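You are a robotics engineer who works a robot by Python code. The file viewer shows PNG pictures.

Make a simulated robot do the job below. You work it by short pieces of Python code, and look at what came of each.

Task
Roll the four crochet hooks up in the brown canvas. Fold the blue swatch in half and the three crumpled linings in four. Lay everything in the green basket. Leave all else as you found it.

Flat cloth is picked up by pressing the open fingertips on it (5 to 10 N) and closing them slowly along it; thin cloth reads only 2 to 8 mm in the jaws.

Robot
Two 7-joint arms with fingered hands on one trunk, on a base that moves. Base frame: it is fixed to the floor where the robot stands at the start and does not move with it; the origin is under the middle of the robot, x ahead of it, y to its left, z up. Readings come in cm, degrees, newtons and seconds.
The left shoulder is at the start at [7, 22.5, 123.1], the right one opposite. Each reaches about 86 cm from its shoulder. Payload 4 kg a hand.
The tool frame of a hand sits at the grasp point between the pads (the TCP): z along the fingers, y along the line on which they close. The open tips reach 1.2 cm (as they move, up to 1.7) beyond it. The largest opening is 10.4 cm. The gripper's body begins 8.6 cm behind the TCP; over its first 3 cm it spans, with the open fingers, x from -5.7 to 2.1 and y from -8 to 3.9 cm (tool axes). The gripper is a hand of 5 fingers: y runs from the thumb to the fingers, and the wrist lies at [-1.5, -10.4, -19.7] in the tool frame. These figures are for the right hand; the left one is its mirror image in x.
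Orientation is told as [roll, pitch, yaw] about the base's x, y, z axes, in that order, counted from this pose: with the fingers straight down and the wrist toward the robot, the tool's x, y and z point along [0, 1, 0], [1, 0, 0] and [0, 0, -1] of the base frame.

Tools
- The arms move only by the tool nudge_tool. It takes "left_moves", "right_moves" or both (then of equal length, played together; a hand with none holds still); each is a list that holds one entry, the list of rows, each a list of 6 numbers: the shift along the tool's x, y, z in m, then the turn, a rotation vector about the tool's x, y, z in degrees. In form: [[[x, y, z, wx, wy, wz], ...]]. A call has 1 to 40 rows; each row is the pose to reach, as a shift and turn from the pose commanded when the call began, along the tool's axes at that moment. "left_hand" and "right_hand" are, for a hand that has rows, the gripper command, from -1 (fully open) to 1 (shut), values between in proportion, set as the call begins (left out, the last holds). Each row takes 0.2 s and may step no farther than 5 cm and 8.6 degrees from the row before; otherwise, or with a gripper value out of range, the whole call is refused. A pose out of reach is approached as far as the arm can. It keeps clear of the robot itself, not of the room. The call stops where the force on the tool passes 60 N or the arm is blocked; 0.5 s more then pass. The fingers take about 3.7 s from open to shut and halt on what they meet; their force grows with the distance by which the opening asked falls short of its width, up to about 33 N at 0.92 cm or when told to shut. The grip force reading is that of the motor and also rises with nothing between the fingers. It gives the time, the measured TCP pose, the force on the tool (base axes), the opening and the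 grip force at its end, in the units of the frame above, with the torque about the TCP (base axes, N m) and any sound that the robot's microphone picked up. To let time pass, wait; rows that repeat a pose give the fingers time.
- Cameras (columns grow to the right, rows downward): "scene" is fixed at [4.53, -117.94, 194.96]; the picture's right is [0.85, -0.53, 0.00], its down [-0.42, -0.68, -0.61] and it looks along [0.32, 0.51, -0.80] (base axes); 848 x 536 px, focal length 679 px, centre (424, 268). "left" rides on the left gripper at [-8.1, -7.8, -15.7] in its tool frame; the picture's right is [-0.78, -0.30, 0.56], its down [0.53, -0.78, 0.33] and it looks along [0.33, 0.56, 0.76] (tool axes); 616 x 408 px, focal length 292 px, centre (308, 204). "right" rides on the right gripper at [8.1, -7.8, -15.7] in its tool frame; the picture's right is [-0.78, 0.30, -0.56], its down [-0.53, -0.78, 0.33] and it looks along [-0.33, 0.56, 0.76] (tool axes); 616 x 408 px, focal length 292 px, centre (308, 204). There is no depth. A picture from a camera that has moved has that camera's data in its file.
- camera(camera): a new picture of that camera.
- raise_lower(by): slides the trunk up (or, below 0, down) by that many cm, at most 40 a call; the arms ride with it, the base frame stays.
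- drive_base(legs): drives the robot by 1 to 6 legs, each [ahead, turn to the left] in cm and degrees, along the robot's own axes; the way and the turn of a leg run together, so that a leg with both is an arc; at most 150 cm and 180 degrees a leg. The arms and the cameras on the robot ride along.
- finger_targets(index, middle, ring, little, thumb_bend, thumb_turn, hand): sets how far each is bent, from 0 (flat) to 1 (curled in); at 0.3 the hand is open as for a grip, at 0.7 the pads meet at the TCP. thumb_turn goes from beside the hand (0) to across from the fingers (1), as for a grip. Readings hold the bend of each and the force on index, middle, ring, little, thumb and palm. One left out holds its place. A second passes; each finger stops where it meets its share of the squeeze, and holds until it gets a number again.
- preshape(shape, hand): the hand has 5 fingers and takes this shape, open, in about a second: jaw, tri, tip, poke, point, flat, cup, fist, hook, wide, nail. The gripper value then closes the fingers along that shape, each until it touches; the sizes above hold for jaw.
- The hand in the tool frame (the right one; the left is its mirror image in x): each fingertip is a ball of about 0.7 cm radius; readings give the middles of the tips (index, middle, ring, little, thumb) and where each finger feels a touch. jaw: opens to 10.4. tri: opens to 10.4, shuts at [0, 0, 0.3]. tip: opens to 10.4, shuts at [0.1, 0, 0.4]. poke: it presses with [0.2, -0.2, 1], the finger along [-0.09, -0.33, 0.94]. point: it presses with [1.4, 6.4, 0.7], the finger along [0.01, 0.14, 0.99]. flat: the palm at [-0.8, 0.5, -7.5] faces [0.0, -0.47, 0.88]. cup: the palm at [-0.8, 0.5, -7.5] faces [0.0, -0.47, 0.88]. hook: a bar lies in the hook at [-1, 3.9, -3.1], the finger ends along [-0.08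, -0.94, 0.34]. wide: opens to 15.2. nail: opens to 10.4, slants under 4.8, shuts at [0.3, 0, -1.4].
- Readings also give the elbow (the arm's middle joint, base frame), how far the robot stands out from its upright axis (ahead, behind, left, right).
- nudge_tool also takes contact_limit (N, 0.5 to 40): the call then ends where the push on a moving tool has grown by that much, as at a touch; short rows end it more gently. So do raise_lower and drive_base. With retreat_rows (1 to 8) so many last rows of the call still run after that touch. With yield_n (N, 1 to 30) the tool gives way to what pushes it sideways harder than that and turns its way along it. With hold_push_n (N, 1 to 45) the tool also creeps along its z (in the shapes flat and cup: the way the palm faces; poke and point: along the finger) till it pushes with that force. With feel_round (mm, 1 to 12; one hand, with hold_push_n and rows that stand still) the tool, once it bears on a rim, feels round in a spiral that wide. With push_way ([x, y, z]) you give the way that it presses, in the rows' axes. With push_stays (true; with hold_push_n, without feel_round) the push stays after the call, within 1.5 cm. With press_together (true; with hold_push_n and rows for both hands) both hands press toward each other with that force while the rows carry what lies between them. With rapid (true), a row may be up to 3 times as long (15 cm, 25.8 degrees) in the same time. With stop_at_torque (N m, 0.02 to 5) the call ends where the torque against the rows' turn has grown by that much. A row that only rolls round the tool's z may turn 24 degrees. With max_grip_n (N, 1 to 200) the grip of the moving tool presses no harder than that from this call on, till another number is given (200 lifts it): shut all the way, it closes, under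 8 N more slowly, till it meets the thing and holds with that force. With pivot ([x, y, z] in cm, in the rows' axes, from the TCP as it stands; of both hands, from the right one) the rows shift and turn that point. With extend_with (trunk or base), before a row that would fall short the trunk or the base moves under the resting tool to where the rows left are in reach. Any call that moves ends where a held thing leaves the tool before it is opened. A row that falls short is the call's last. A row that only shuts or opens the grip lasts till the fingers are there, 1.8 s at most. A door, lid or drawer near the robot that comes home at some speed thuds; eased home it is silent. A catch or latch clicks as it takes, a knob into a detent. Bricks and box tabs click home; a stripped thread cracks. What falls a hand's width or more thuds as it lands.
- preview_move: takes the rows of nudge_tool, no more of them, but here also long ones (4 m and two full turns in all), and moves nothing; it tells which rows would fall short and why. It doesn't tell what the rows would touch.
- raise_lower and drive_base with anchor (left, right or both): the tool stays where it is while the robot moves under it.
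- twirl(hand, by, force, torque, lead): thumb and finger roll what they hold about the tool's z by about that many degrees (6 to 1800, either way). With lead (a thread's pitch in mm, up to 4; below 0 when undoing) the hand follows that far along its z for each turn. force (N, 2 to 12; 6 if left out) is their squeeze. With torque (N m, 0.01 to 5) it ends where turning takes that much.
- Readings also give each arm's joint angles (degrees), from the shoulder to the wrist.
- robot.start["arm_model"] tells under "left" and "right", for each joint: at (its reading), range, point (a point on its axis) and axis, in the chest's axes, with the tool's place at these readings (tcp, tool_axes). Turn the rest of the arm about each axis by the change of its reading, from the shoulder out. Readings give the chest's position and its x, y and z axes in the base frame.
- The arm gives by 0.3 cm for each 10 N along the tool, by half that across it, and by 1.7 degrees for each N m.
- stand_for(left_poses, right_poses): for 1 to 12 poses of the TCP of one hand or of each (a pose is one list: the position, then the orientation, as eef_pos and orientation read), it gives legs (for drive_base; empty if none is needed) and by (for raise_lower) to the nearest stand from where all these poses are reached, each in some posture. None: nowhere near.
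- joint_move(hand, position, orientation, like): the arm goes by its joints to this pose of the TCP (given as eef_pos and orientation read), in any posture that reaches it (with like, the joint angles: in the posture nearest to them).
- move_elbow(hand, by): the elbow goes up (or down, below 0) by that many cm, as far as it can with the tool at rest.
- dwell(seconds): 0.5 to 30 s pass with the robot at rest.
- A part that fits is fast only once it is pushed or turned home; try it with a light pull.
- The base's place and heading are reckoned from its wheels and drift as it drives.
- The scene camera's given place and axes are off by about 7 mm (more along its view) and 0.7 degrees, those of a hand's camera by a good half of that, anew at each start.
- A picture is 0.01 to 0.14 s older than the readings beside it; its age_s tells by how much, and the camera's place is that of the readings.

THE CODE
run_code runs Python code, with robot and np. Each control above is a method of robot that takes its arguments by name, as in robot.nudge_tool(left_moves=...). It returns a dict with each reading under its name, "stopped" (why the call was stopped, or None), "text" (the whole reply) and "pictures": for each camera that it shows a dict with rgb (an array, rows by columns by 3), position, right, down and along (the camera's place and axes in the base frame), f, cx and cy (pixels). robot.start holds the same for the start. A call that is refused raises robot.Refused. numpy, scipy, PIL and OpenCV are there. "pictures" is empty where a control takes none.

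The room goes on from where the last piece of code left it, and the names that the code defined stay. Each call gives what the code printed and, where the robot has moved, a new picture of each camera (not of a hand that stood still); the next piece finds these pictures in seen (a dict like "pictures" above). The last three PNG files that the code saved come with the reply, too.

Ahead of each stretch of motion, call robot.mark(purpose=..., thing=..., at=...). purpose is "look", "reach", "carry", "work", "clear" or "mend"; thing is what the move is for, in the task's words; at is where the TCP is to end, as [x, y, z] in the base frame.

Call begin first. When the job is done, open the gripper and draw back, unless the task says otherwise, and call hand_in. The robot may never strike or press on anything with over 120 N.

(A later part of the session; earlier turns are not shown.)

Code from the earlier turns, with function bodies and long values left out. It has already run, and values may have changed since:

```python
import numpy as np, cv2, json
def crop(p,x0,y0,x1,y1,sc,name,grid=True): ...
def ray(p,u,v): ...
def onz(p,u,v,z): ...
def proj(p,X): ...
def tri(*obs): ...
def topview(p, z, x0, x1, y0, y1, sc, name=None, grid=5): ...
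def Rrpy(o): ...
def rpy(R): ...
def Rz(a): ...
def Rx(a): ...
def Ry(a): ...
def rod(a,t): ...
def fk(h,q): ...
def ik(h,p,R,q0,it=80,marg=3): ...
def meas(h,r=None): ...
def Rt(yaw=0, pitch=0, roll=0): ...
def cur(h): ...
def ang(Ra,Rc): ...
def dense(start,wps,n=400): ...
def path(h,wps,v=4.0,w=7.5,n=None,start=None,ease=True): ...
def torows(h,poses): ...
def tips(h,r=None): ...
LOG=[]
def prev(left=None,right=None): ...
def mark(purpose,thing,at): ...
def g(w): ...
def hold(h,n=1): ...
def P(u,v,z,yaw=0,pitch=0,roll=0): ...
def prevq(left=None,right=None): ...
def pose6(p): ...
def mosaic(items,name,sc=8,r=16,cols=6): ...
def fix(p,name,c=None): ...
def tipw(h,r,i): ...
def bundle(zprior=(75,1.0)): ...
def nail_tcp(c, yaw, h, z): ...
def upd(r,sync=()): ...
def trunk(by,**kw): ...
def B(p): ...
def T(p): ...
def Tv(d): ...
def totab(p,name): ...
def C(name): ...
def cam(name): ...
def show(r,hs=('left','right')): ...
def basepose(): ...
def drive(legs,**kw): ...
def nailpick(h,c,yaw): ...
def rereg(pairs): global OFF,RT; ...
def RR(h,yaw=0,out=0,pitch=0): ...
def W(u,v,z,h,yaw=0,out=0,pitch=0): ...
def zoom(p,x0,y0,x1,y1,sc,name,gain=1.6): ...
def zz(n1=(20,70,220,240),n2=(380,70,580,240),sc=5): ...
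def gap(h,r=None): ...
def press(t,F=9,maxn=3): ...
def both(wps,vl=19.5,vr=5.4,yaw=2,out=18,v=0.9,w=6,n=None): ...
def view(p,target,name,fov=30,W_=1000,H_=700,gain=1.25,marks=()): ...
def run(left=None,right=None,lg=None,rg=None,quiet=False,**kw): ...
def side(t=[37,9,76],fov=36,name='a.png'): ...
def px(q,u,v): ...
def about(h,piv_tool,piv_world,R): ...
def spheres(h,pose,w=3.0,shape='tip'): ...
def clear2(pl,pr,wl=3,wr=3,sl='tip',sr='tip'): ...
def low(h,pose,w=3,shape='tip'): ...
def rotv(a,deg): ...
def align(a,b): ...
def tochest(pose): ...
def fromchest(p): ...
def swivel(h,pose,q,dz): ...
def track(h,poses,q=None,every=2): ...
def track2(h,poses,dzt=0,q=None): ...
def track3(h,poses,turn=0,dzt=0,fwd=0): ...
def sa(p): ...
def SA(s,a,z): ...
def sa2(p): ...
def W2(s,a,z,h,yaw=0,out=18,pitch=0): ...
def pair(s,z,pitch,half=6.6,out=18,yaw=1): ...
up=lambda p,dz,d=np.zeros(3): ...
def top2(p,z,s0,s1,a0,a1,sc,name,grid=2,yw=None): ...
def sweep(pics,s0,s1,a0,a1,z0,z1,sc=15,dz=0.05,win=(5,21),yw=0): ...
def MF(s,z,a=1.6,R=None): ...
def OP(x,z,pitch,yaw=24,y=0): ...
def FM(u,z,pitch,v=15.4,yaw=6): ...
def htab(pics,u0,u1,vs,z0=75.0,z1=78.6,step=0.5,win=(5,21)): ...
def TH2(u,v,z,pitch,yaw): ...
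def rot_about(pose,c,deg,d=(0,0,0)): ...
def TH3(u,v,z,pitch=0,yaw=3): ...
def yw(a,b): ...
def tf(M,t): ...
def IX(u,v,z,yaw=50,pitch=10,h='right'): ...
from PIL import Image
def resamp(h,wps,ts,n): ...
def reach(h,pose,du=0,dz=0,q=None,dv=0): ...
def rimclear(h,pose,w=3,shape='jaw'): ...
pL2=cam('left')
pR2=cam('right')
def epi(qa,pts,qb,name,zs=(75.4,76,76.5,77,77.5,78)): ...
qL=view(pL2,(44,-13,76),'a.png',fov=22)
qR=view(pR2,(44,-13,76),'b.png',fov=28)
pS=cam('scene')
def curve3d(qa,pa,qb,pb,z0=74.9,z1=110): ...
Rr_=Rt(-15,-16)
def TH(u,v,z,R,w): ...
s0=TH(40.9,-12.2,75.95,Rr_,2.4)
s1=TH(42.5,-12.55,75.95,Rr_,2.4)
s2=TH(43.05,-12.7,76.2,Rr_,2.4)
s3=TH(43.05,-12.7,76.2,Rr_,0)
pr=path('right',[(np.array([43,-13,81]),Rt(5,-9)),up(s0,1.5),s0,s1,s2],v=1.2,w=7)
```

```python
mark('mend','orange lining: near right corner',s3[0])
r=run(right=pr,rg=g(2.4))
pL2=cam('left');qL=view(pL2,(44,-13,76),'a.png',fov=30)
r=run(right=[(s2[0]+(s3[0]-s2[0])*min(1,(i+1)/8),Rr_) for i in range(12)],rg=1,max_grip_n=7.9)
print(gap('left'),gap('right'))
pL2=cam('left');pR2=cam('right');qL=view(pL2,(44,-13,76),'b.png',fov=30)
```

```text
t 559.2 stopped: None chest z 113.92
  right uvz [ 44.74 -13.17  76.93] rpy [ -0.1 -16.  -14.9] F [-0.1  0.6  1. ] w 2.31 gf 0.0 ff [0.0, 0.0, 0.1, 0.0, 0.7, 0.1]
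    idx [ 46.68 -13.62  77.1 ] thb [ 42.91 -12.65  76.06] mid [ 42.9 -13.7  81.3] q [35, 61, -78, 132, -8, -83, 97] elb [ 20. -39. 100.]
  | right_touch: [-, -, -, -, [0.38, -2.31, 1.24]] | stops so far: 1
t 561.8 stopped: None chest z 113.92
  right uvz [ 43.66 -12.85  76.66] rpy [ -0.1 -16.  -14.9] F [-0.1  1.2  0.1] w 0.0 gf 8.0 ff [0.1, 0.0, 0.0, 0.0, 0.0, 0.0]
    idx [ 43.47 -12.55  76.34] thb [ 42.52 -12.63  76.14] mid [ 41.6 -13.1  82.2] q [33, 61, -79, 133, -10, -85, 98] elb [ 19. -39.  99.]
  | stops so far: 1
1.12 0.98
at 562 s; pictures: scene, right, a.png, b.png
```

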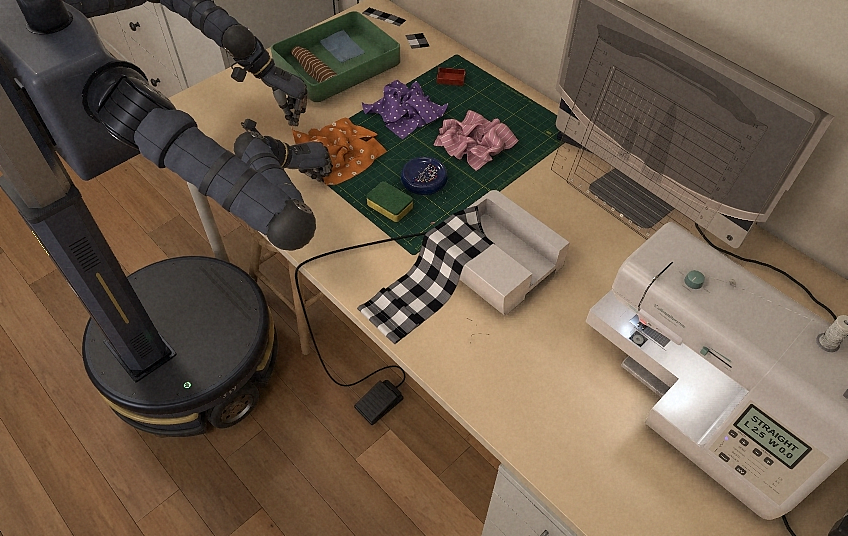

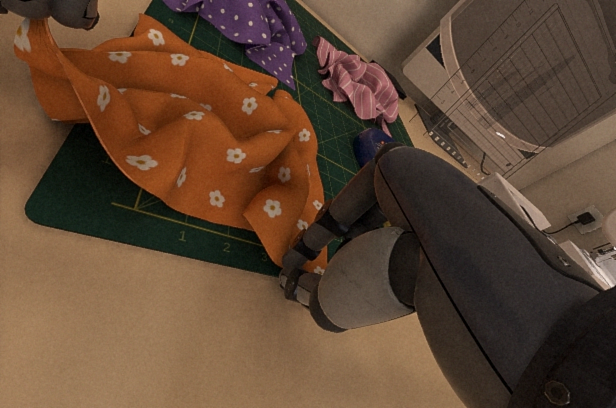

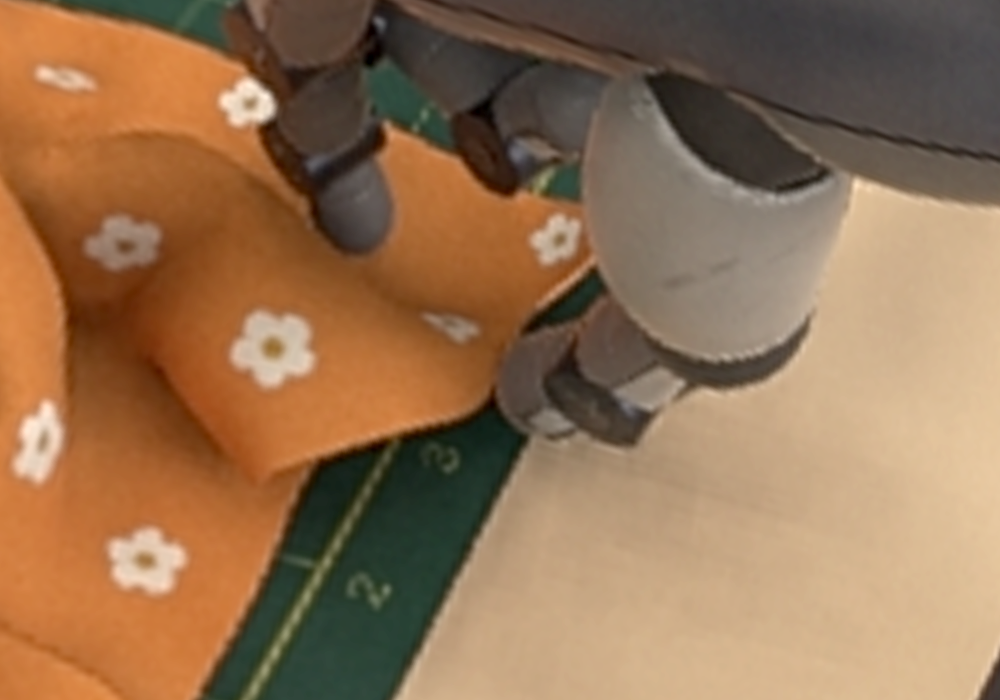

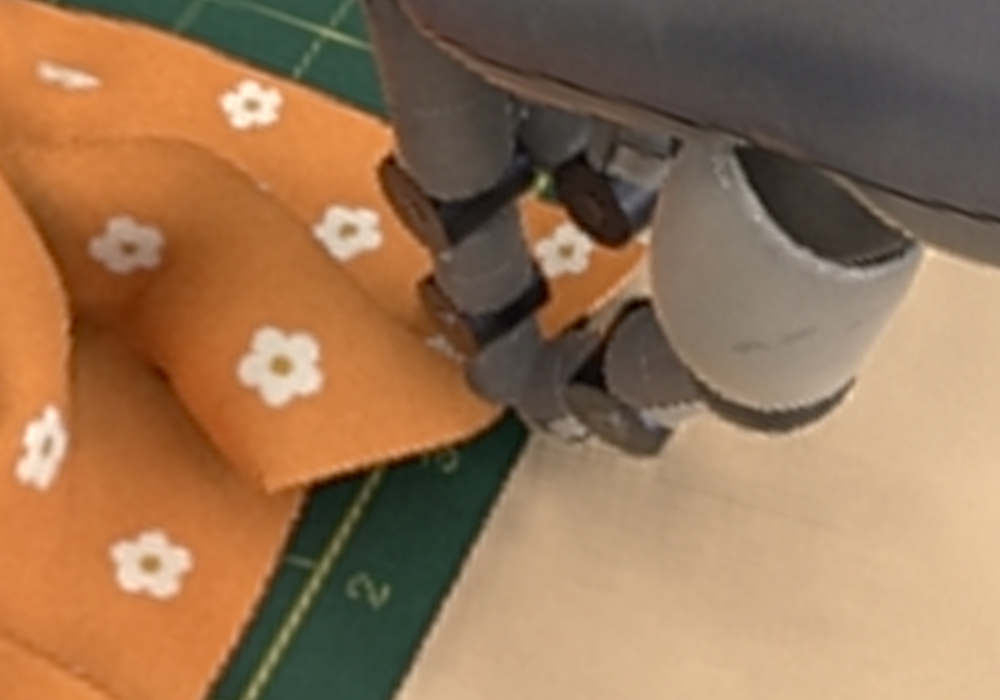

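```python
c=cur('right')
r=run(right=path('right',[(c[0]+[0,-0.3,2.6],Rt(-8,-12))],n=5),rg=1,max_grip_n=11)
print(gap('left'),gap('right'))
pL2=cam('left');pR2=cam('right');qL=view(pL2,(44,-13,77),'b.png',fov=35);qR=view(pR2,(44,-13,76),'a.png',fov=45)
```

```text
t 562.7 stopped: stopped in row 3 (right hand): the held thing left the tool; the commanded pose is now the measured one chest z 113.88
  right uvz [ 43.64 -13.03  78.14] rpy [  0.  -13.8 -10.8] F [0.6 1.1 0.2] w 0.0 gf 11.3 ff [0.1, 0.0, 0.0, 0.0, 0.0, 0.1]
    idx [ 43.41 -12.74  77.84] thb [ 42.59 -13.01  77.61] mid [ 41.8 -13.5  83.8] q [37, 65, -79, 136, -4, -80, 95] elb [ 19. -40. 102.]
  | stops so far: 1 | stopped in row 3 (right hand): the held thing left the tool; the commanded pose is now the measured one
1.12 0.9
at 563 s; pictures: scene, right, b.png, a.png
```

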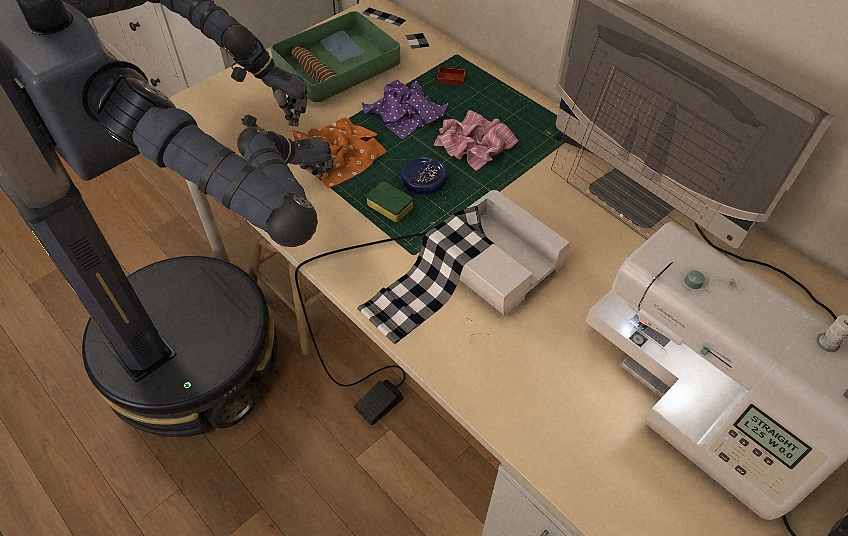

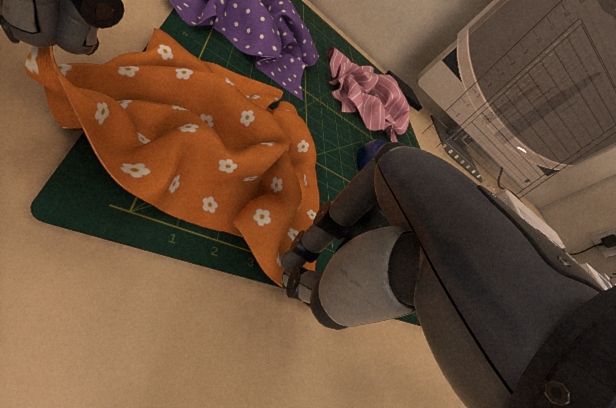

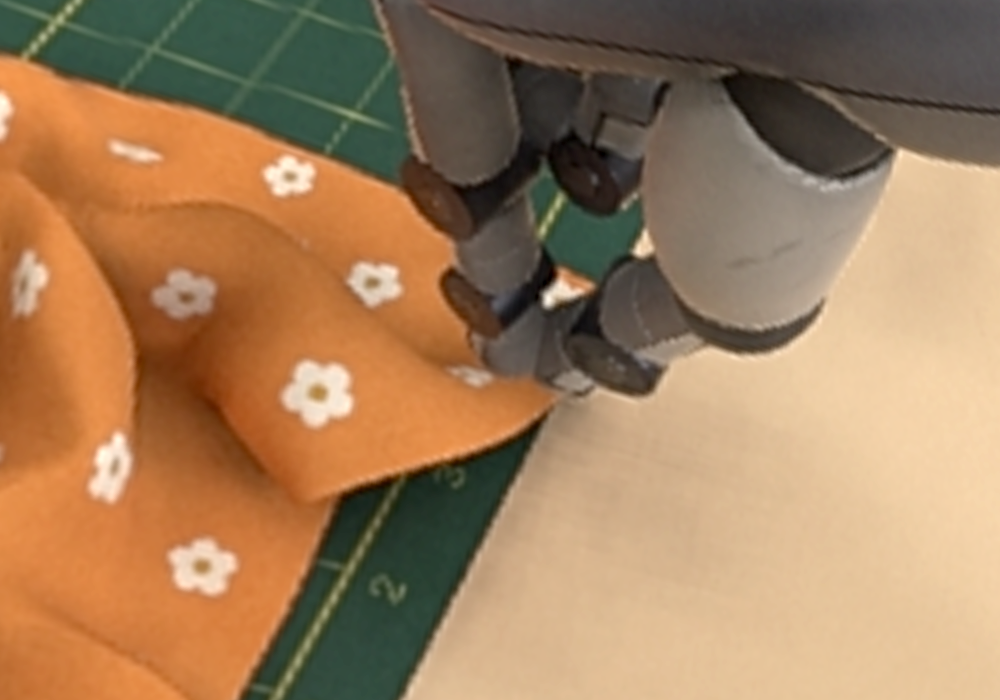

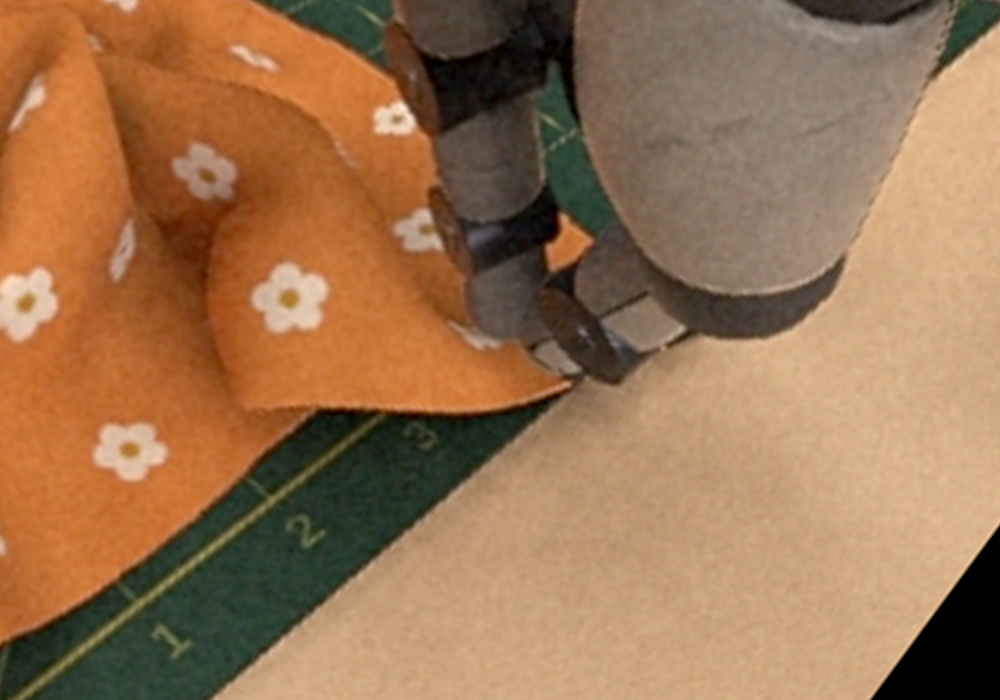

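```python
def trk(h,poses,dz=0,every=4,q=None):
    return track(h,[(p[0]-[0,0,dz],p[1]) for p in poses],q=q,every=every)
stL=up(cur('left'),12);stR=up(cur('right'),12)
hA=W(47,21,108,'left',30,15,-5);hB=W(45,0,88,'right',10,45,0)
pl=path('left',[W(46.5,8,103,'left',40,10,0),hA],start=stL,v=1.8);pr=path('right',[W(43,-10,89,'right',5,25,-5),hB],start=stR,n=len(pl))
print(len(pl),[clear2(a,b,0,3)[0] for a,b in zip(pl,pr)]);trk('left',pl,12);trk('right',pr,12);print(low('right',hB))
```

```text
16 [4.7, 6.1, 8.1, 10.3, 12.4, 14.6, 16.9, 19.0, 21.1, 22.5, 23.5, 24.2, 24.7, 25.1, 25.4, 25.6]
0 [ 75  18 -93 105  51 -55  52] err 0.0 elb(chest) [38. 31. -9.] wr [ 41.  -0. -11.]
4 [ 79  25 -89 112  58 -58  53] err 0.0 elb(chest) [37. 35. -6.] wr [41.  4. -6.]
8 [ 82  36 -86 119  63 -59  52] err 0.0 elb(chest) [35. 40. -4.] wr [41. 10. -2.]
12 [ 83  49 -83 124  67 -58  50] err 0.0 elb(chest) [30. 46. -2.] wr [40. 17. -0.]
15 [ 83  55 -82 126  69 -56  48] err 0.0 elb(chest) [27. 49. -2.] wr [39. 20.  0.]
0 [ 37  66 -79 136  -4 -78  95] err 0.0 elb(chest) [ 16. -52. -12.] wr [ 27. -24. -19.]
4 [ 37  75 -79 134   2 -53  97] err 0.0 elb(chest) [ 14. -54.  -8.] wr [ 28. -28. -19.]
8 [ 39  77 -80 127  12 -29  92] err 0.0 elb(chest) [ 13. -54.  -7.] wr [ 30. -32. -20.]
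12 [ 44  69 -84 118  26 -16  88] err 0.0 elb(chest) [ 16. -53. -10.] wr [ 34. -31. -23.]
15 [ 46  63 -87 114  31 -12  87] err 0.0 elb(chest) [ 19. -51. -11.] wr [ 36. -28. -25.]
86.19
at 563 s; pictures: none, as the robot has not moved
```

```python
mark('work','orange lining: hang from a corner',hA[0])
r=trunk(12)
hB=W(44,-2,89,'right',30,22,5)
pl=path('left',[W(46.5,8,103,'left',40,10,0),hA],v=1.8);pr=path('right',[W(43,-9,90,'right',12,12,-4),hB],n=len(pl))
r=run(left=pl,right=pr,rg=g(3.0))
robot.dwell(seconds=0.8)
pL2=cam('left');pR2=cam('right');pS=cam('scene')
zoom(pS,220,0,380,170,5,'a.png');qR=view(pR2,(47,20,90),'b.png',fov=75,W_=900,H_=1000)
```

```text
t 568.5 stopped: None chest z 125.87
  left uvz [ 46.9   21.05 107.97] rpy [-12.5  -4.2 -30. ] F [ 1.3  0.5 -1.6] w 0.0 gf 10.6 ff [0.0, 0.0, 0.0, 0.0, 0.1, 0.1]
    idx [ 47.15  20.52 107.72] thb [ 46.59  21.49 107.47] mid [ 47.5  23.2 113.4] q [83, 56, -82, 126, 69, -56, 48] elb [ 26.  60. 124.]
  right uvz [44.03 -2.03 88.99] rpy [24.4  4.2 29.9] F [ 0.8 -1.9 -1. ] w 3.04 gf 0.0 ff [0.0, 0.0, 0.0, 0.1, 0.0, 0.0]
    idx [45.74 -0.81 88.44] thb [42.03 -3.15 88.88] mid [45.4 -4.4 93. ] q [58, 62, -89, 116, 66, -34, 37] elb [ 24. -39. 117.]
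  | stops so far: 1
at 570 s; pictures: scene, right, left, a.png, b.png
```

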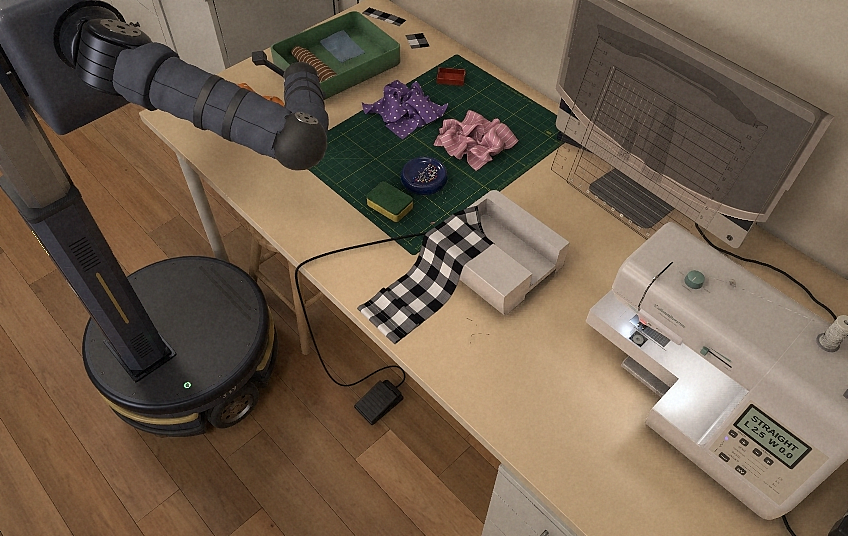

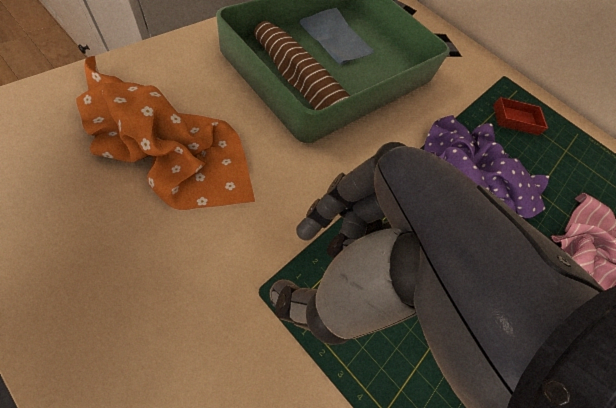

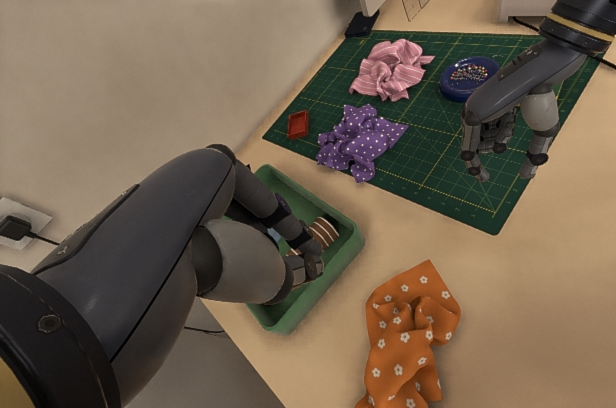

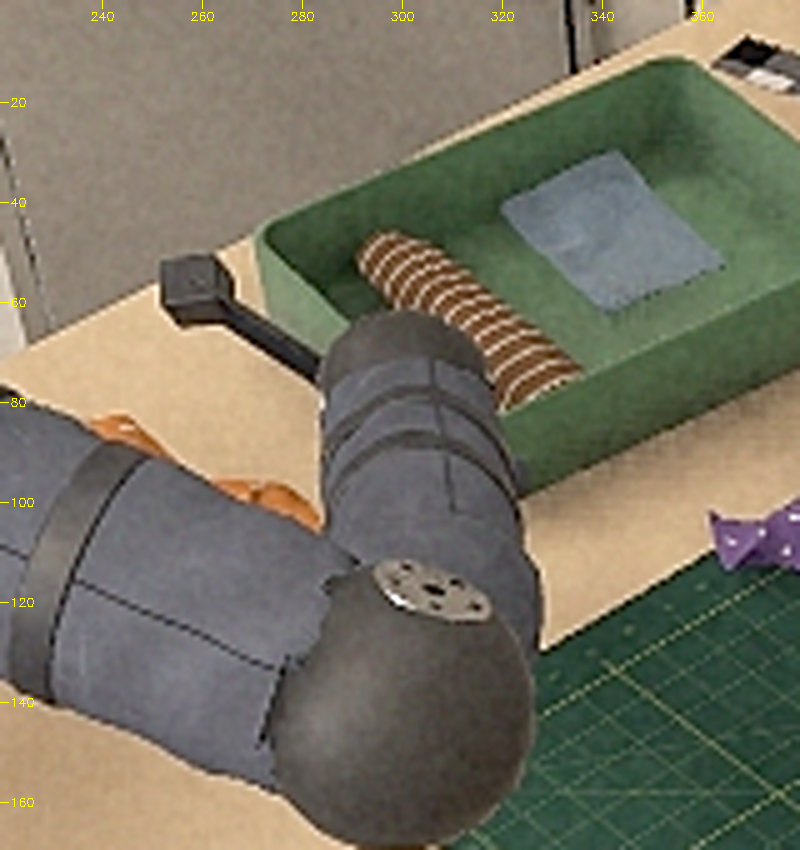

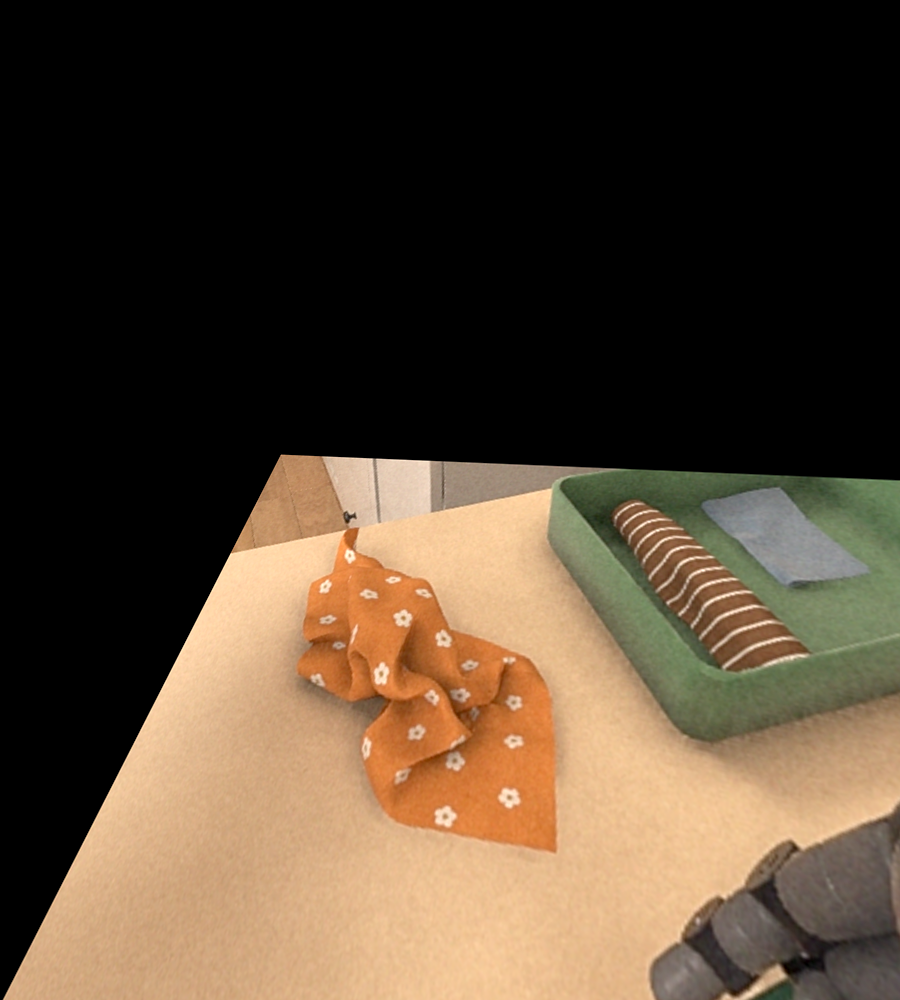

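```python
print(LOG[-1]['text'][:1500])
topview(pL2,75.3,30,60,4,38,30,'a.png',grid=2);topview(pR2,75.3,30,60,4,38,30,'b.png',grid=2)
qR=view(pR2,(45,20,76),'c.png',fov=42)
print(pL2['position'],pR2['position'])
```

```text
t: 568.5
left_eef_pos: [42.44, 29.84, 107.97]
left_orientation: [-12.5, -4.2, -18.6]
left_ft_force: [1.2, 0.8, -1.6]
left_ft_torque: [-0.17, 0.03, -0.03]
left_width: 0.0
left_gripper_force: 10.6
left_shape: tip
left_bend: [0.68, 1.0, 1.0, 1.0, 0.7, 1.0]
left_finger forces: [0.0, 0.0, 0.0, 0.0, 0.1, 0.1]
left_fingertips: [[-0.26, 0.46, 0.35], [0.93, -0.12, -5.81], [2.5, -0.34, -6.5], [3.74, -0.57, -7.01], [0.32, -0.52, 0.4]]
left_joint angles: [83.1, 55.6, -81.6, 126.5, 68.9, -55.9, 48.0]
left_elbow: [14.7, 64.0, 123.7]
right_eef_pos: [44.18, 6.65, 88.99]
right_orientation: [24.4, 4.2, 41.3]
right_ft_force: [1.2, -1.7, -1.0]
right_ft_torque: [0.21, 0.09, 0.22]
right_width: 3.04
right_gripper_force: 0.0
right_shape: tip
right_bend: [0.58, 0.93, 0.95, 0.96, 0.59, 1.0]
right_finger forces: [0.0, 0.0, 0.0, 0.1, 0.0, 0.0]
right_fingertips: [[0.02, 2.13, 0.44], [-0.83, -0.31, -4.78], [-2.42, -0.71, -5.59], [-3.71, -0.83, -6.22], [-0.09, -2.27, 0.26]]
right_joint angles: [58.5, 61.5, -88.6, 115.6, 66.3, -33.6, 37.4]
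right_elbow: [32.2, -33.7, 116.8]
left joints allow a turn about the tool's z of: [210.0, -130.0]
right joints allow a turn about the tool's z of: [140.0, -10.0]
trunk travel left (down, up): [-75.4, 18.6]
robot x, y, heading: [-1.03, 10.46, 12.8]
stands out: [52.0, 27.0, 55.0, 57.0]
chest position: [-0.66, 10.49, 125.87]
chest axes: [[0.9738, 0.2273, -0.0003], [-0.2273, 0.9738, 0.0002], [0.0003, -0.0001, 1.0]]
stops so far: 1
[ 36.93717479  21.69426796 124.09026542] [ 38.67023994  -4.62147879 106.29398982]
at 570 s; pictures: a.png, b.png, c.png
```

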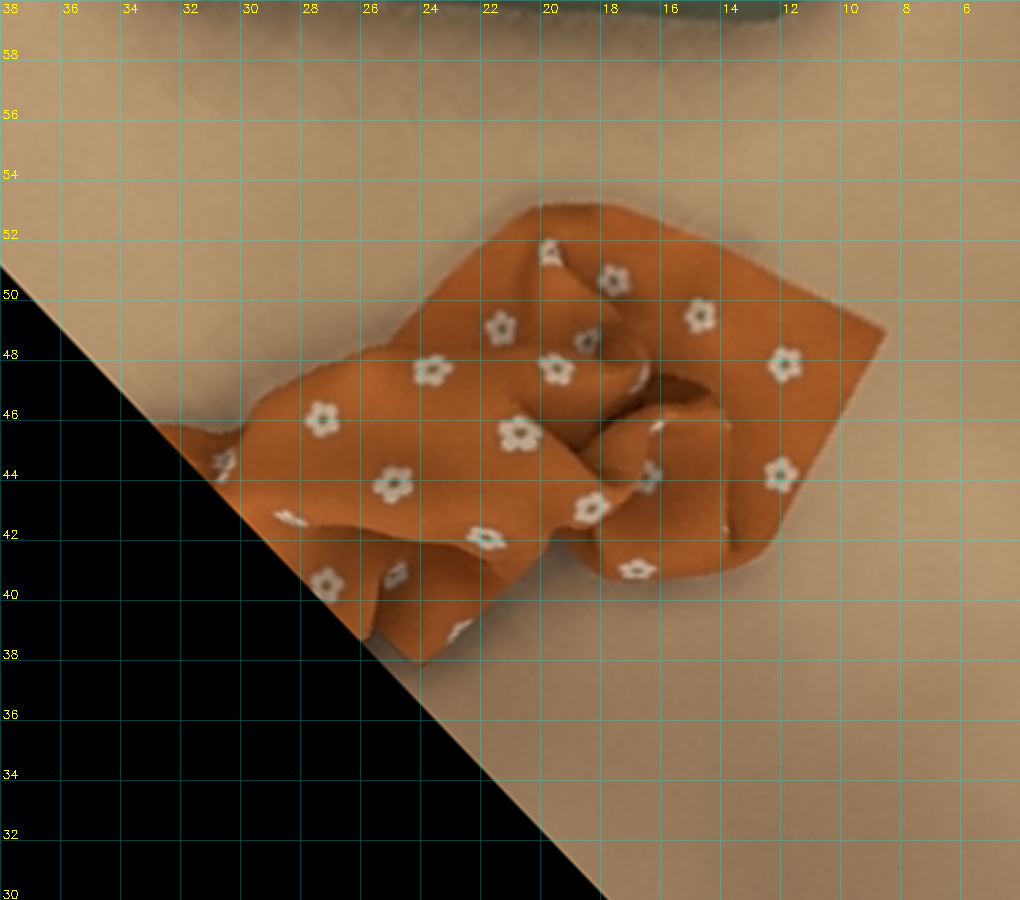

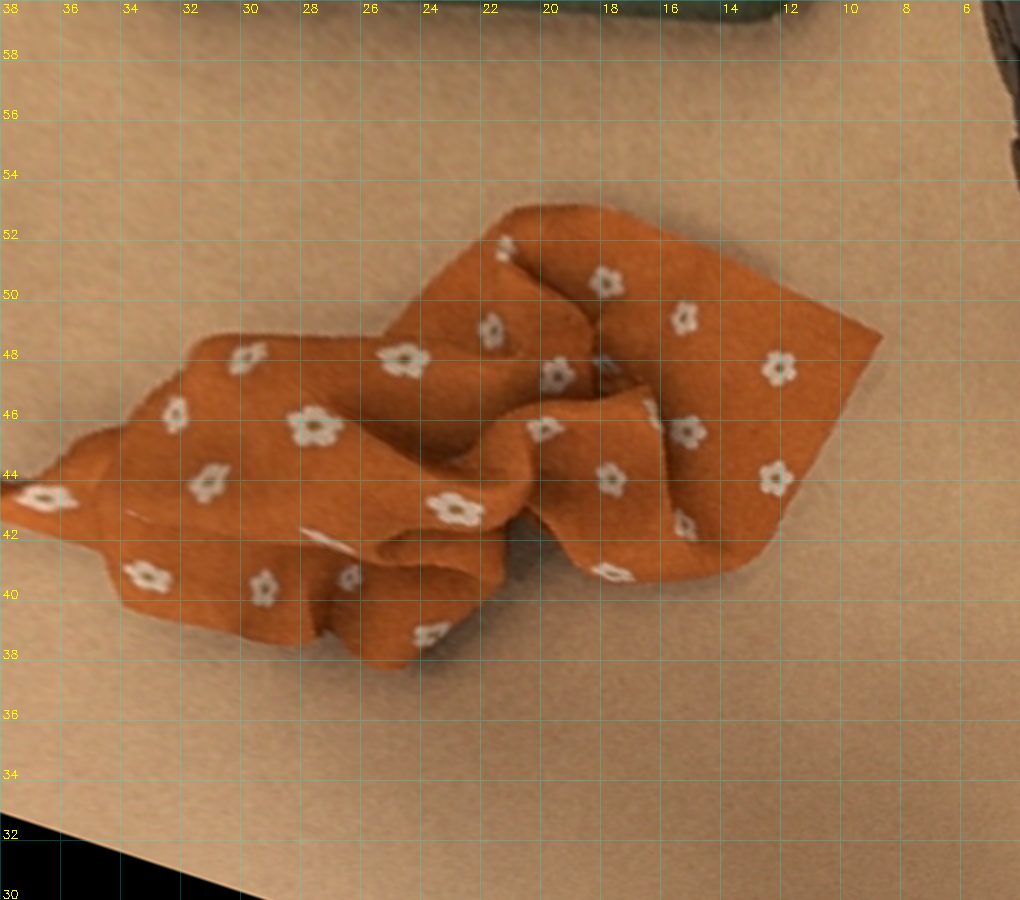

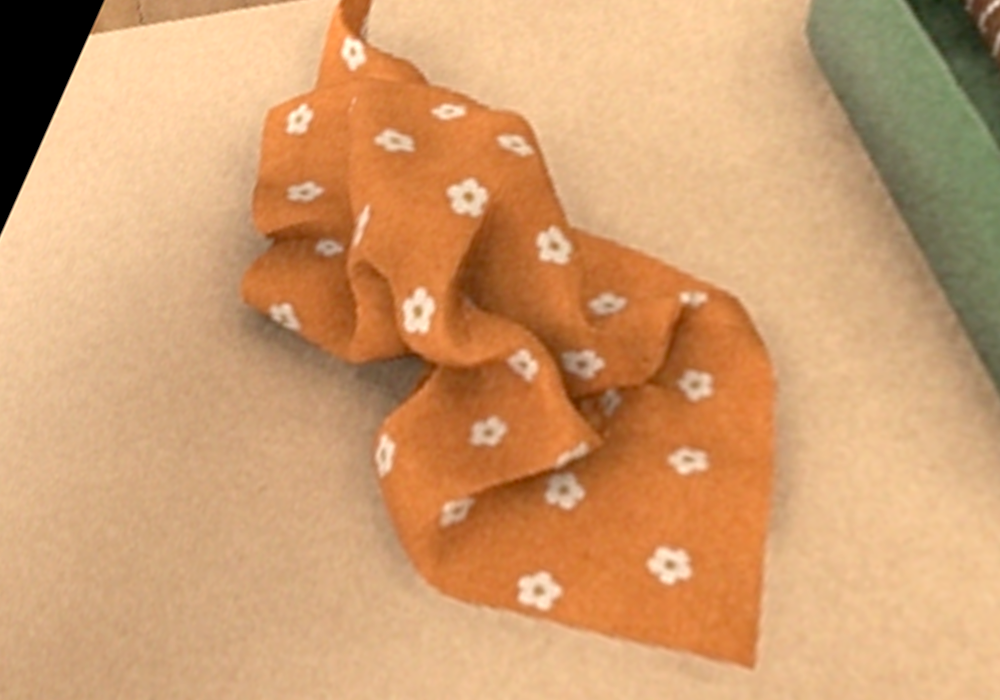

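```python
hL=W(42,31,88,'left',25,5,0)
mark('mend','orange lining: raised corner',hL[0])
r=upd(robot.preshape(shape='jaw',hand='left'));r=upd(robot.preshape(shape='jaw',hand='right'))
pl=path('left',[hL],v=2.6);track('left',pl,every=20)
r=run(left=pl,right=hold('right',len(pl)),lg=g(3.4),rg=g(3.4))
pL2=cam('left');pR2=cam('right');pS=cam('scene')
qL=view(pL2,(43,30,78),'a.png',fov=45);qR=view(pR2,(43,30,79),'b.png',fov=22);zoom(pS,190,50,290,130,9,'c.png')
```

```text
0 [ 82  56 -82 127  68 -55  48] err 0.0 elb(chest) [27. 49. -2.] wr [39. 20. -0.]
10 [ 59  67 -94 126  33 -42  55] err 0.0 elb(chest) [20. 52. -8.] wr [ 34.  27. -18.]
t 574.3 stopped: None chest z 125.78
  left uvz [41.88 31.1  87.97] rpy [ -5.2   0.  -24.9] F [-0.1  0.2 -0.1] w 3.3 gf 0.0 ff [0.1, 0.1, 0.0, 0.1, 0.0, 0.0]
    idx [43.74 29.56 87.61] thb [39.63 32.04 87.71] mid [44.5 31.  87.5] q [58, 67, -93, 126, 33, -42, 54] elb [ 18.  63. 118.]
  right uvz [44.01 -2.03 89.  ] rpy [24.4  4.2 29.8] F [ 0.6 -1.9 -1. ] w 3.23 gf 0.1 ff [0.1, 0.0, 0.0, 0.1, 0.0, 0.0]
    idx [45.66 -0.15 88.65] thb [41.78 -3.19 88.92] mid [46.4 -1.5 88.1] q [59, 62, -88, 116, 66, -34, 38] elb [ 24. -39. 117.]
  | stops so far: 1
at 574 s; pictures: scene, left, a.png, b.png, c.png
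```

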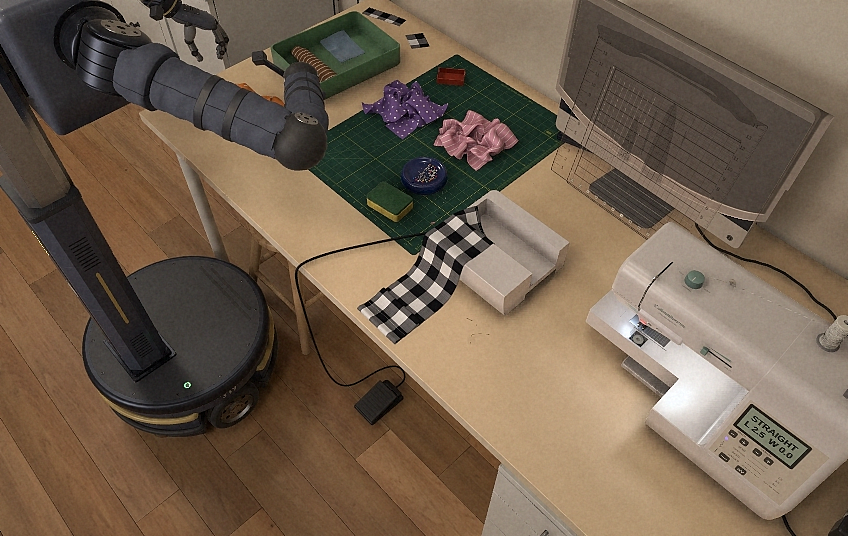

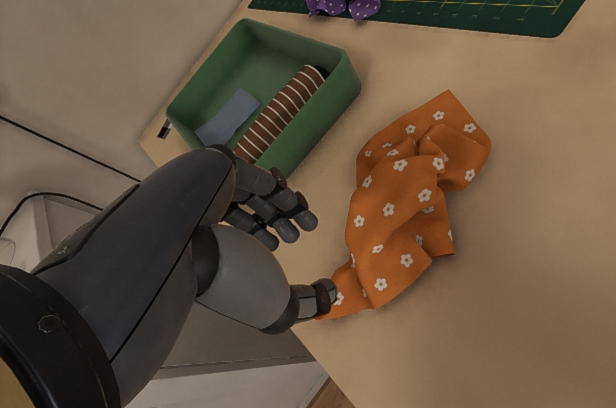

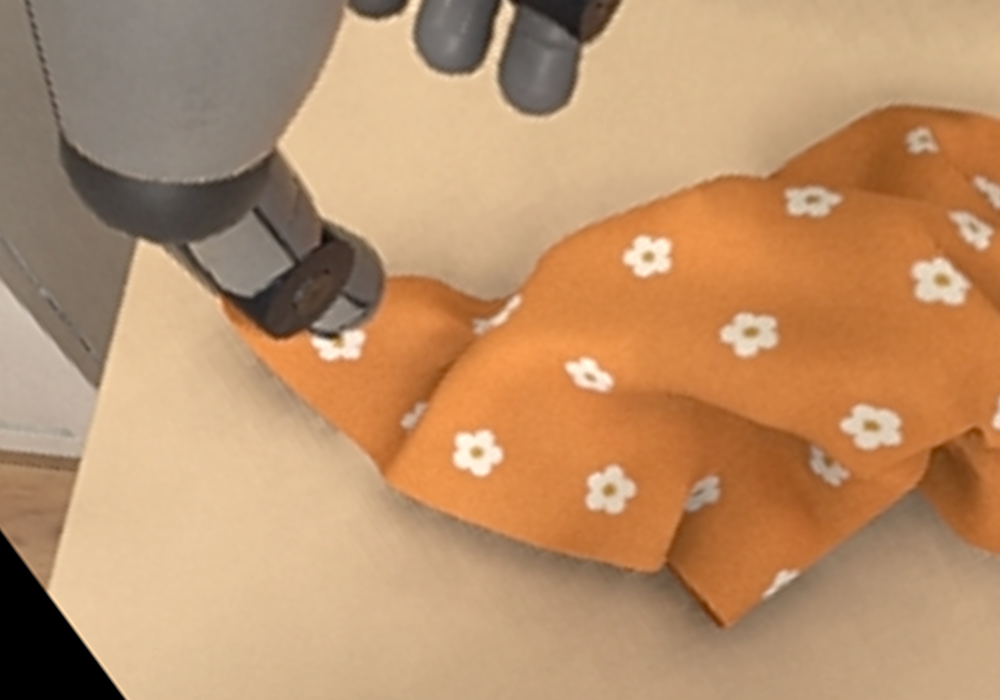

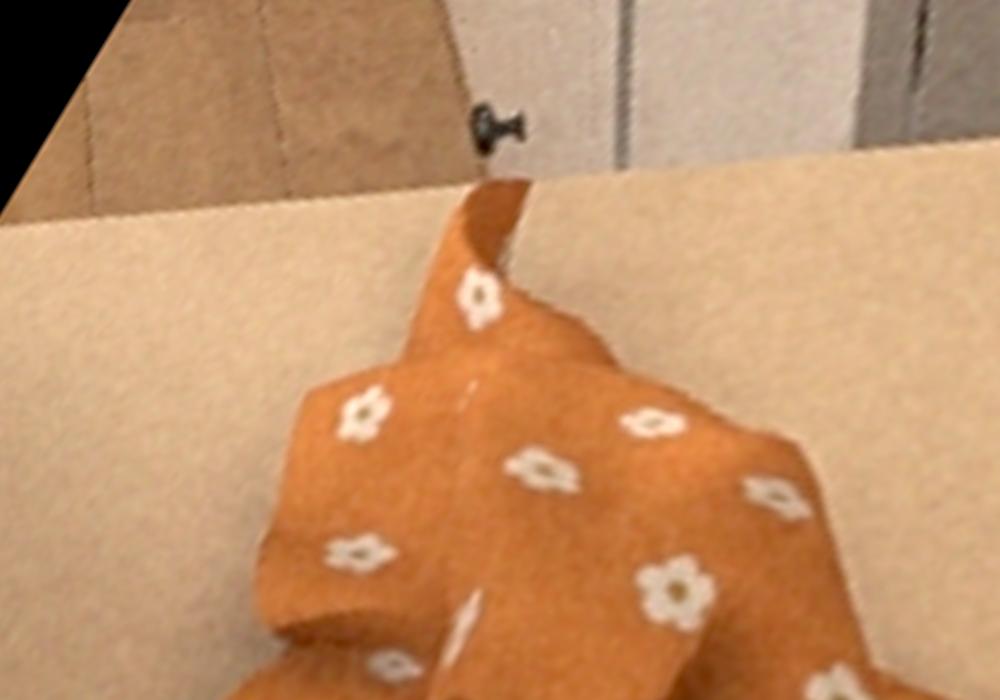

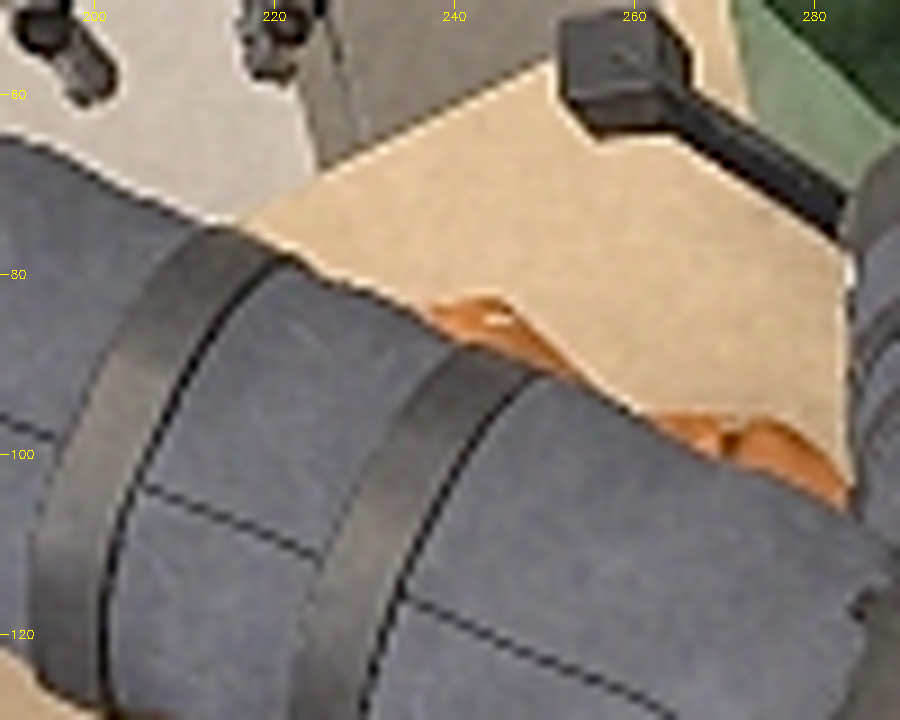

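```python
print('flower',tri((qL,338,340),(qR,479,297)),'f2',tri((qL,477,453),(qR,364,413)),'f3',tri((qL,590,375),(qR,541,469)),'f4',tri((qL,648,256),(qR,775,497)))
print('edge',curve3d(qL,[(222,300),(270,370),(330,425)],qR,[(485,181),(455,215),(435,260),(415,320),(403,360)]))
print('far edge',curve3d(qL,[(400,275),(440,285),(490,300)],qR,[(530,180),(512,240),(500,270),(530,295),(585,320),(615,365)]))
print([onz(qR,530,180,z).round(1) for z in (76,77,78,79)])
topview(pL2,75.6,34,56,18,42,40,'a.png',grid=2)
```

```text
flower (array([43.08, 33.98, 77.16]), [0.02, 0.02]) f2 (array([40.58, 30.19, 77.66]), [0.05, 0.05]) f3 (array([43.11, 27.9 , 77.85]), [0.36, 0.36]) f4 (array([46.78, 26.86, 77.58]), [0.54, 0.54])
edge [(array([43.46, 36.83, 77.72]), [0.0, 0.0]), (array([42.31, 35.62, 76.47]), [0.0, 0.0]), (array([41.51, 34.07, 75.66]), [0.13, 0.13])]
far edge [(array([44.89, 32.76, 77.4 ]), [0.0, 0.0]), (array([43.38, 31.38, 80.29]), [0.0, 0.0]), (array([43.04, 30.22, 80.58]), [0.0, 0.0])]
[array([44.8, 39.4, 76. ]), array([44.6, 38. , 77. ]), array([44.4, 36.5, 78. ]), array([44.2, 35.1, 79. ])]
at 574 s; pictures: a.png
```

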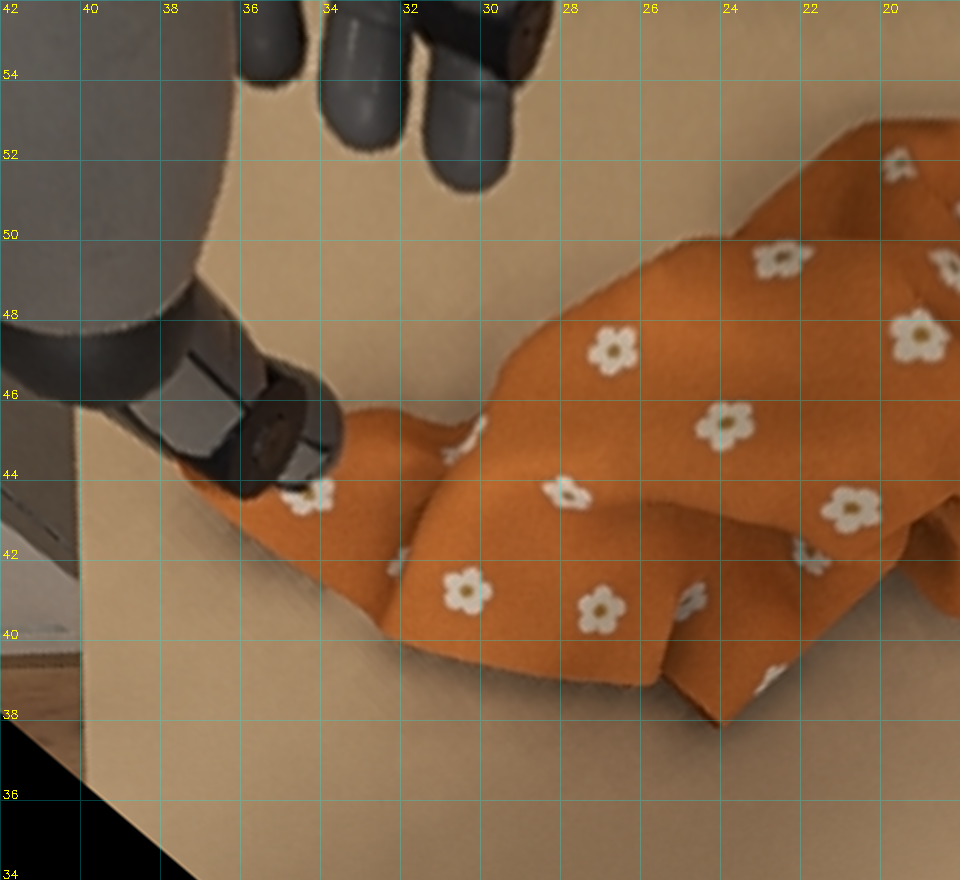

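```python
tL=W(43.2,34.1,76.7,'left',12,0,0)
mark('mend','orange lining: raised corner',tL[0])
r=run(left=path('left',[up(tL,4),tL],v=1.8),lg=g(3.8),quiet=True)
r=run(left=hold('left',9),lg=1,max_grip_n=20)
print(tips('left').round(2))
mark('work','orange lining: hang from a corner',[46,22,108])
r=run(left=path('left',[up(tL,4),W(44,30,88,'left',18,5,0)],v=1.8))
print(tips('left').round(2))
pL2=cam('left');pR2=cam('right')
qL=view(pL2,(44,29,85),'a.png',fov=50);qR=view(pR2,(44,28,82),'b.png',fov=35)
```

```text
t 580.3 stopped: None chest z 125.87
  left uvz [43.1  34.2  76.69] rpy [  0.1   0.  -12. ] F [1.  2.  0.7] w 0.0 gf 20.0 ff [0.0, 0.0, 0.0, 0.0, 0.0, 0.1]
    idx [43.32 33.44 76.33] thb [42.72 34.41 76.35] mid [43.9 35.1 76.2] q [43, 58, -92, 111, 8, -44, 75] elb [ 19.  61. 112.]
  | stops so far: 1
[[43.32 33.44 76.33]
 [43.91 35.14 76.17]
 [43.71 36.86 76.67]
 [44.08 38.37 77.92]
 [42.72 34.41 76.35]]
t 582.6 stopped: None chest z 125.88
  left uvz [43.91 30.07 88.02] rpy [ -5.   -0.1 -17.9] F [ 1.7  1.4 -0.1] w 0.0 gf 19.8 ff [0.0, 0.0, 0.1, 0.1, 0.0, 0.1]
    idx [44.04 29.26 87.72] thb [43.55 30.42 87.73] mid [44.8 30.9 87.4] q [57, 63, -90, 124, 29, -48, 63] elb [ 20.  62. 117.]
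  | stops so far: 1
[[44.04 29.26 87.72]
 [44.79 30.87 87.41]
 [44.79 32.64 87.76]
 [45.34 34.21 88.86]
 [43.55 30.42 87.73]]
at 583 s; pictures: scene, left, a.png, b.png
```

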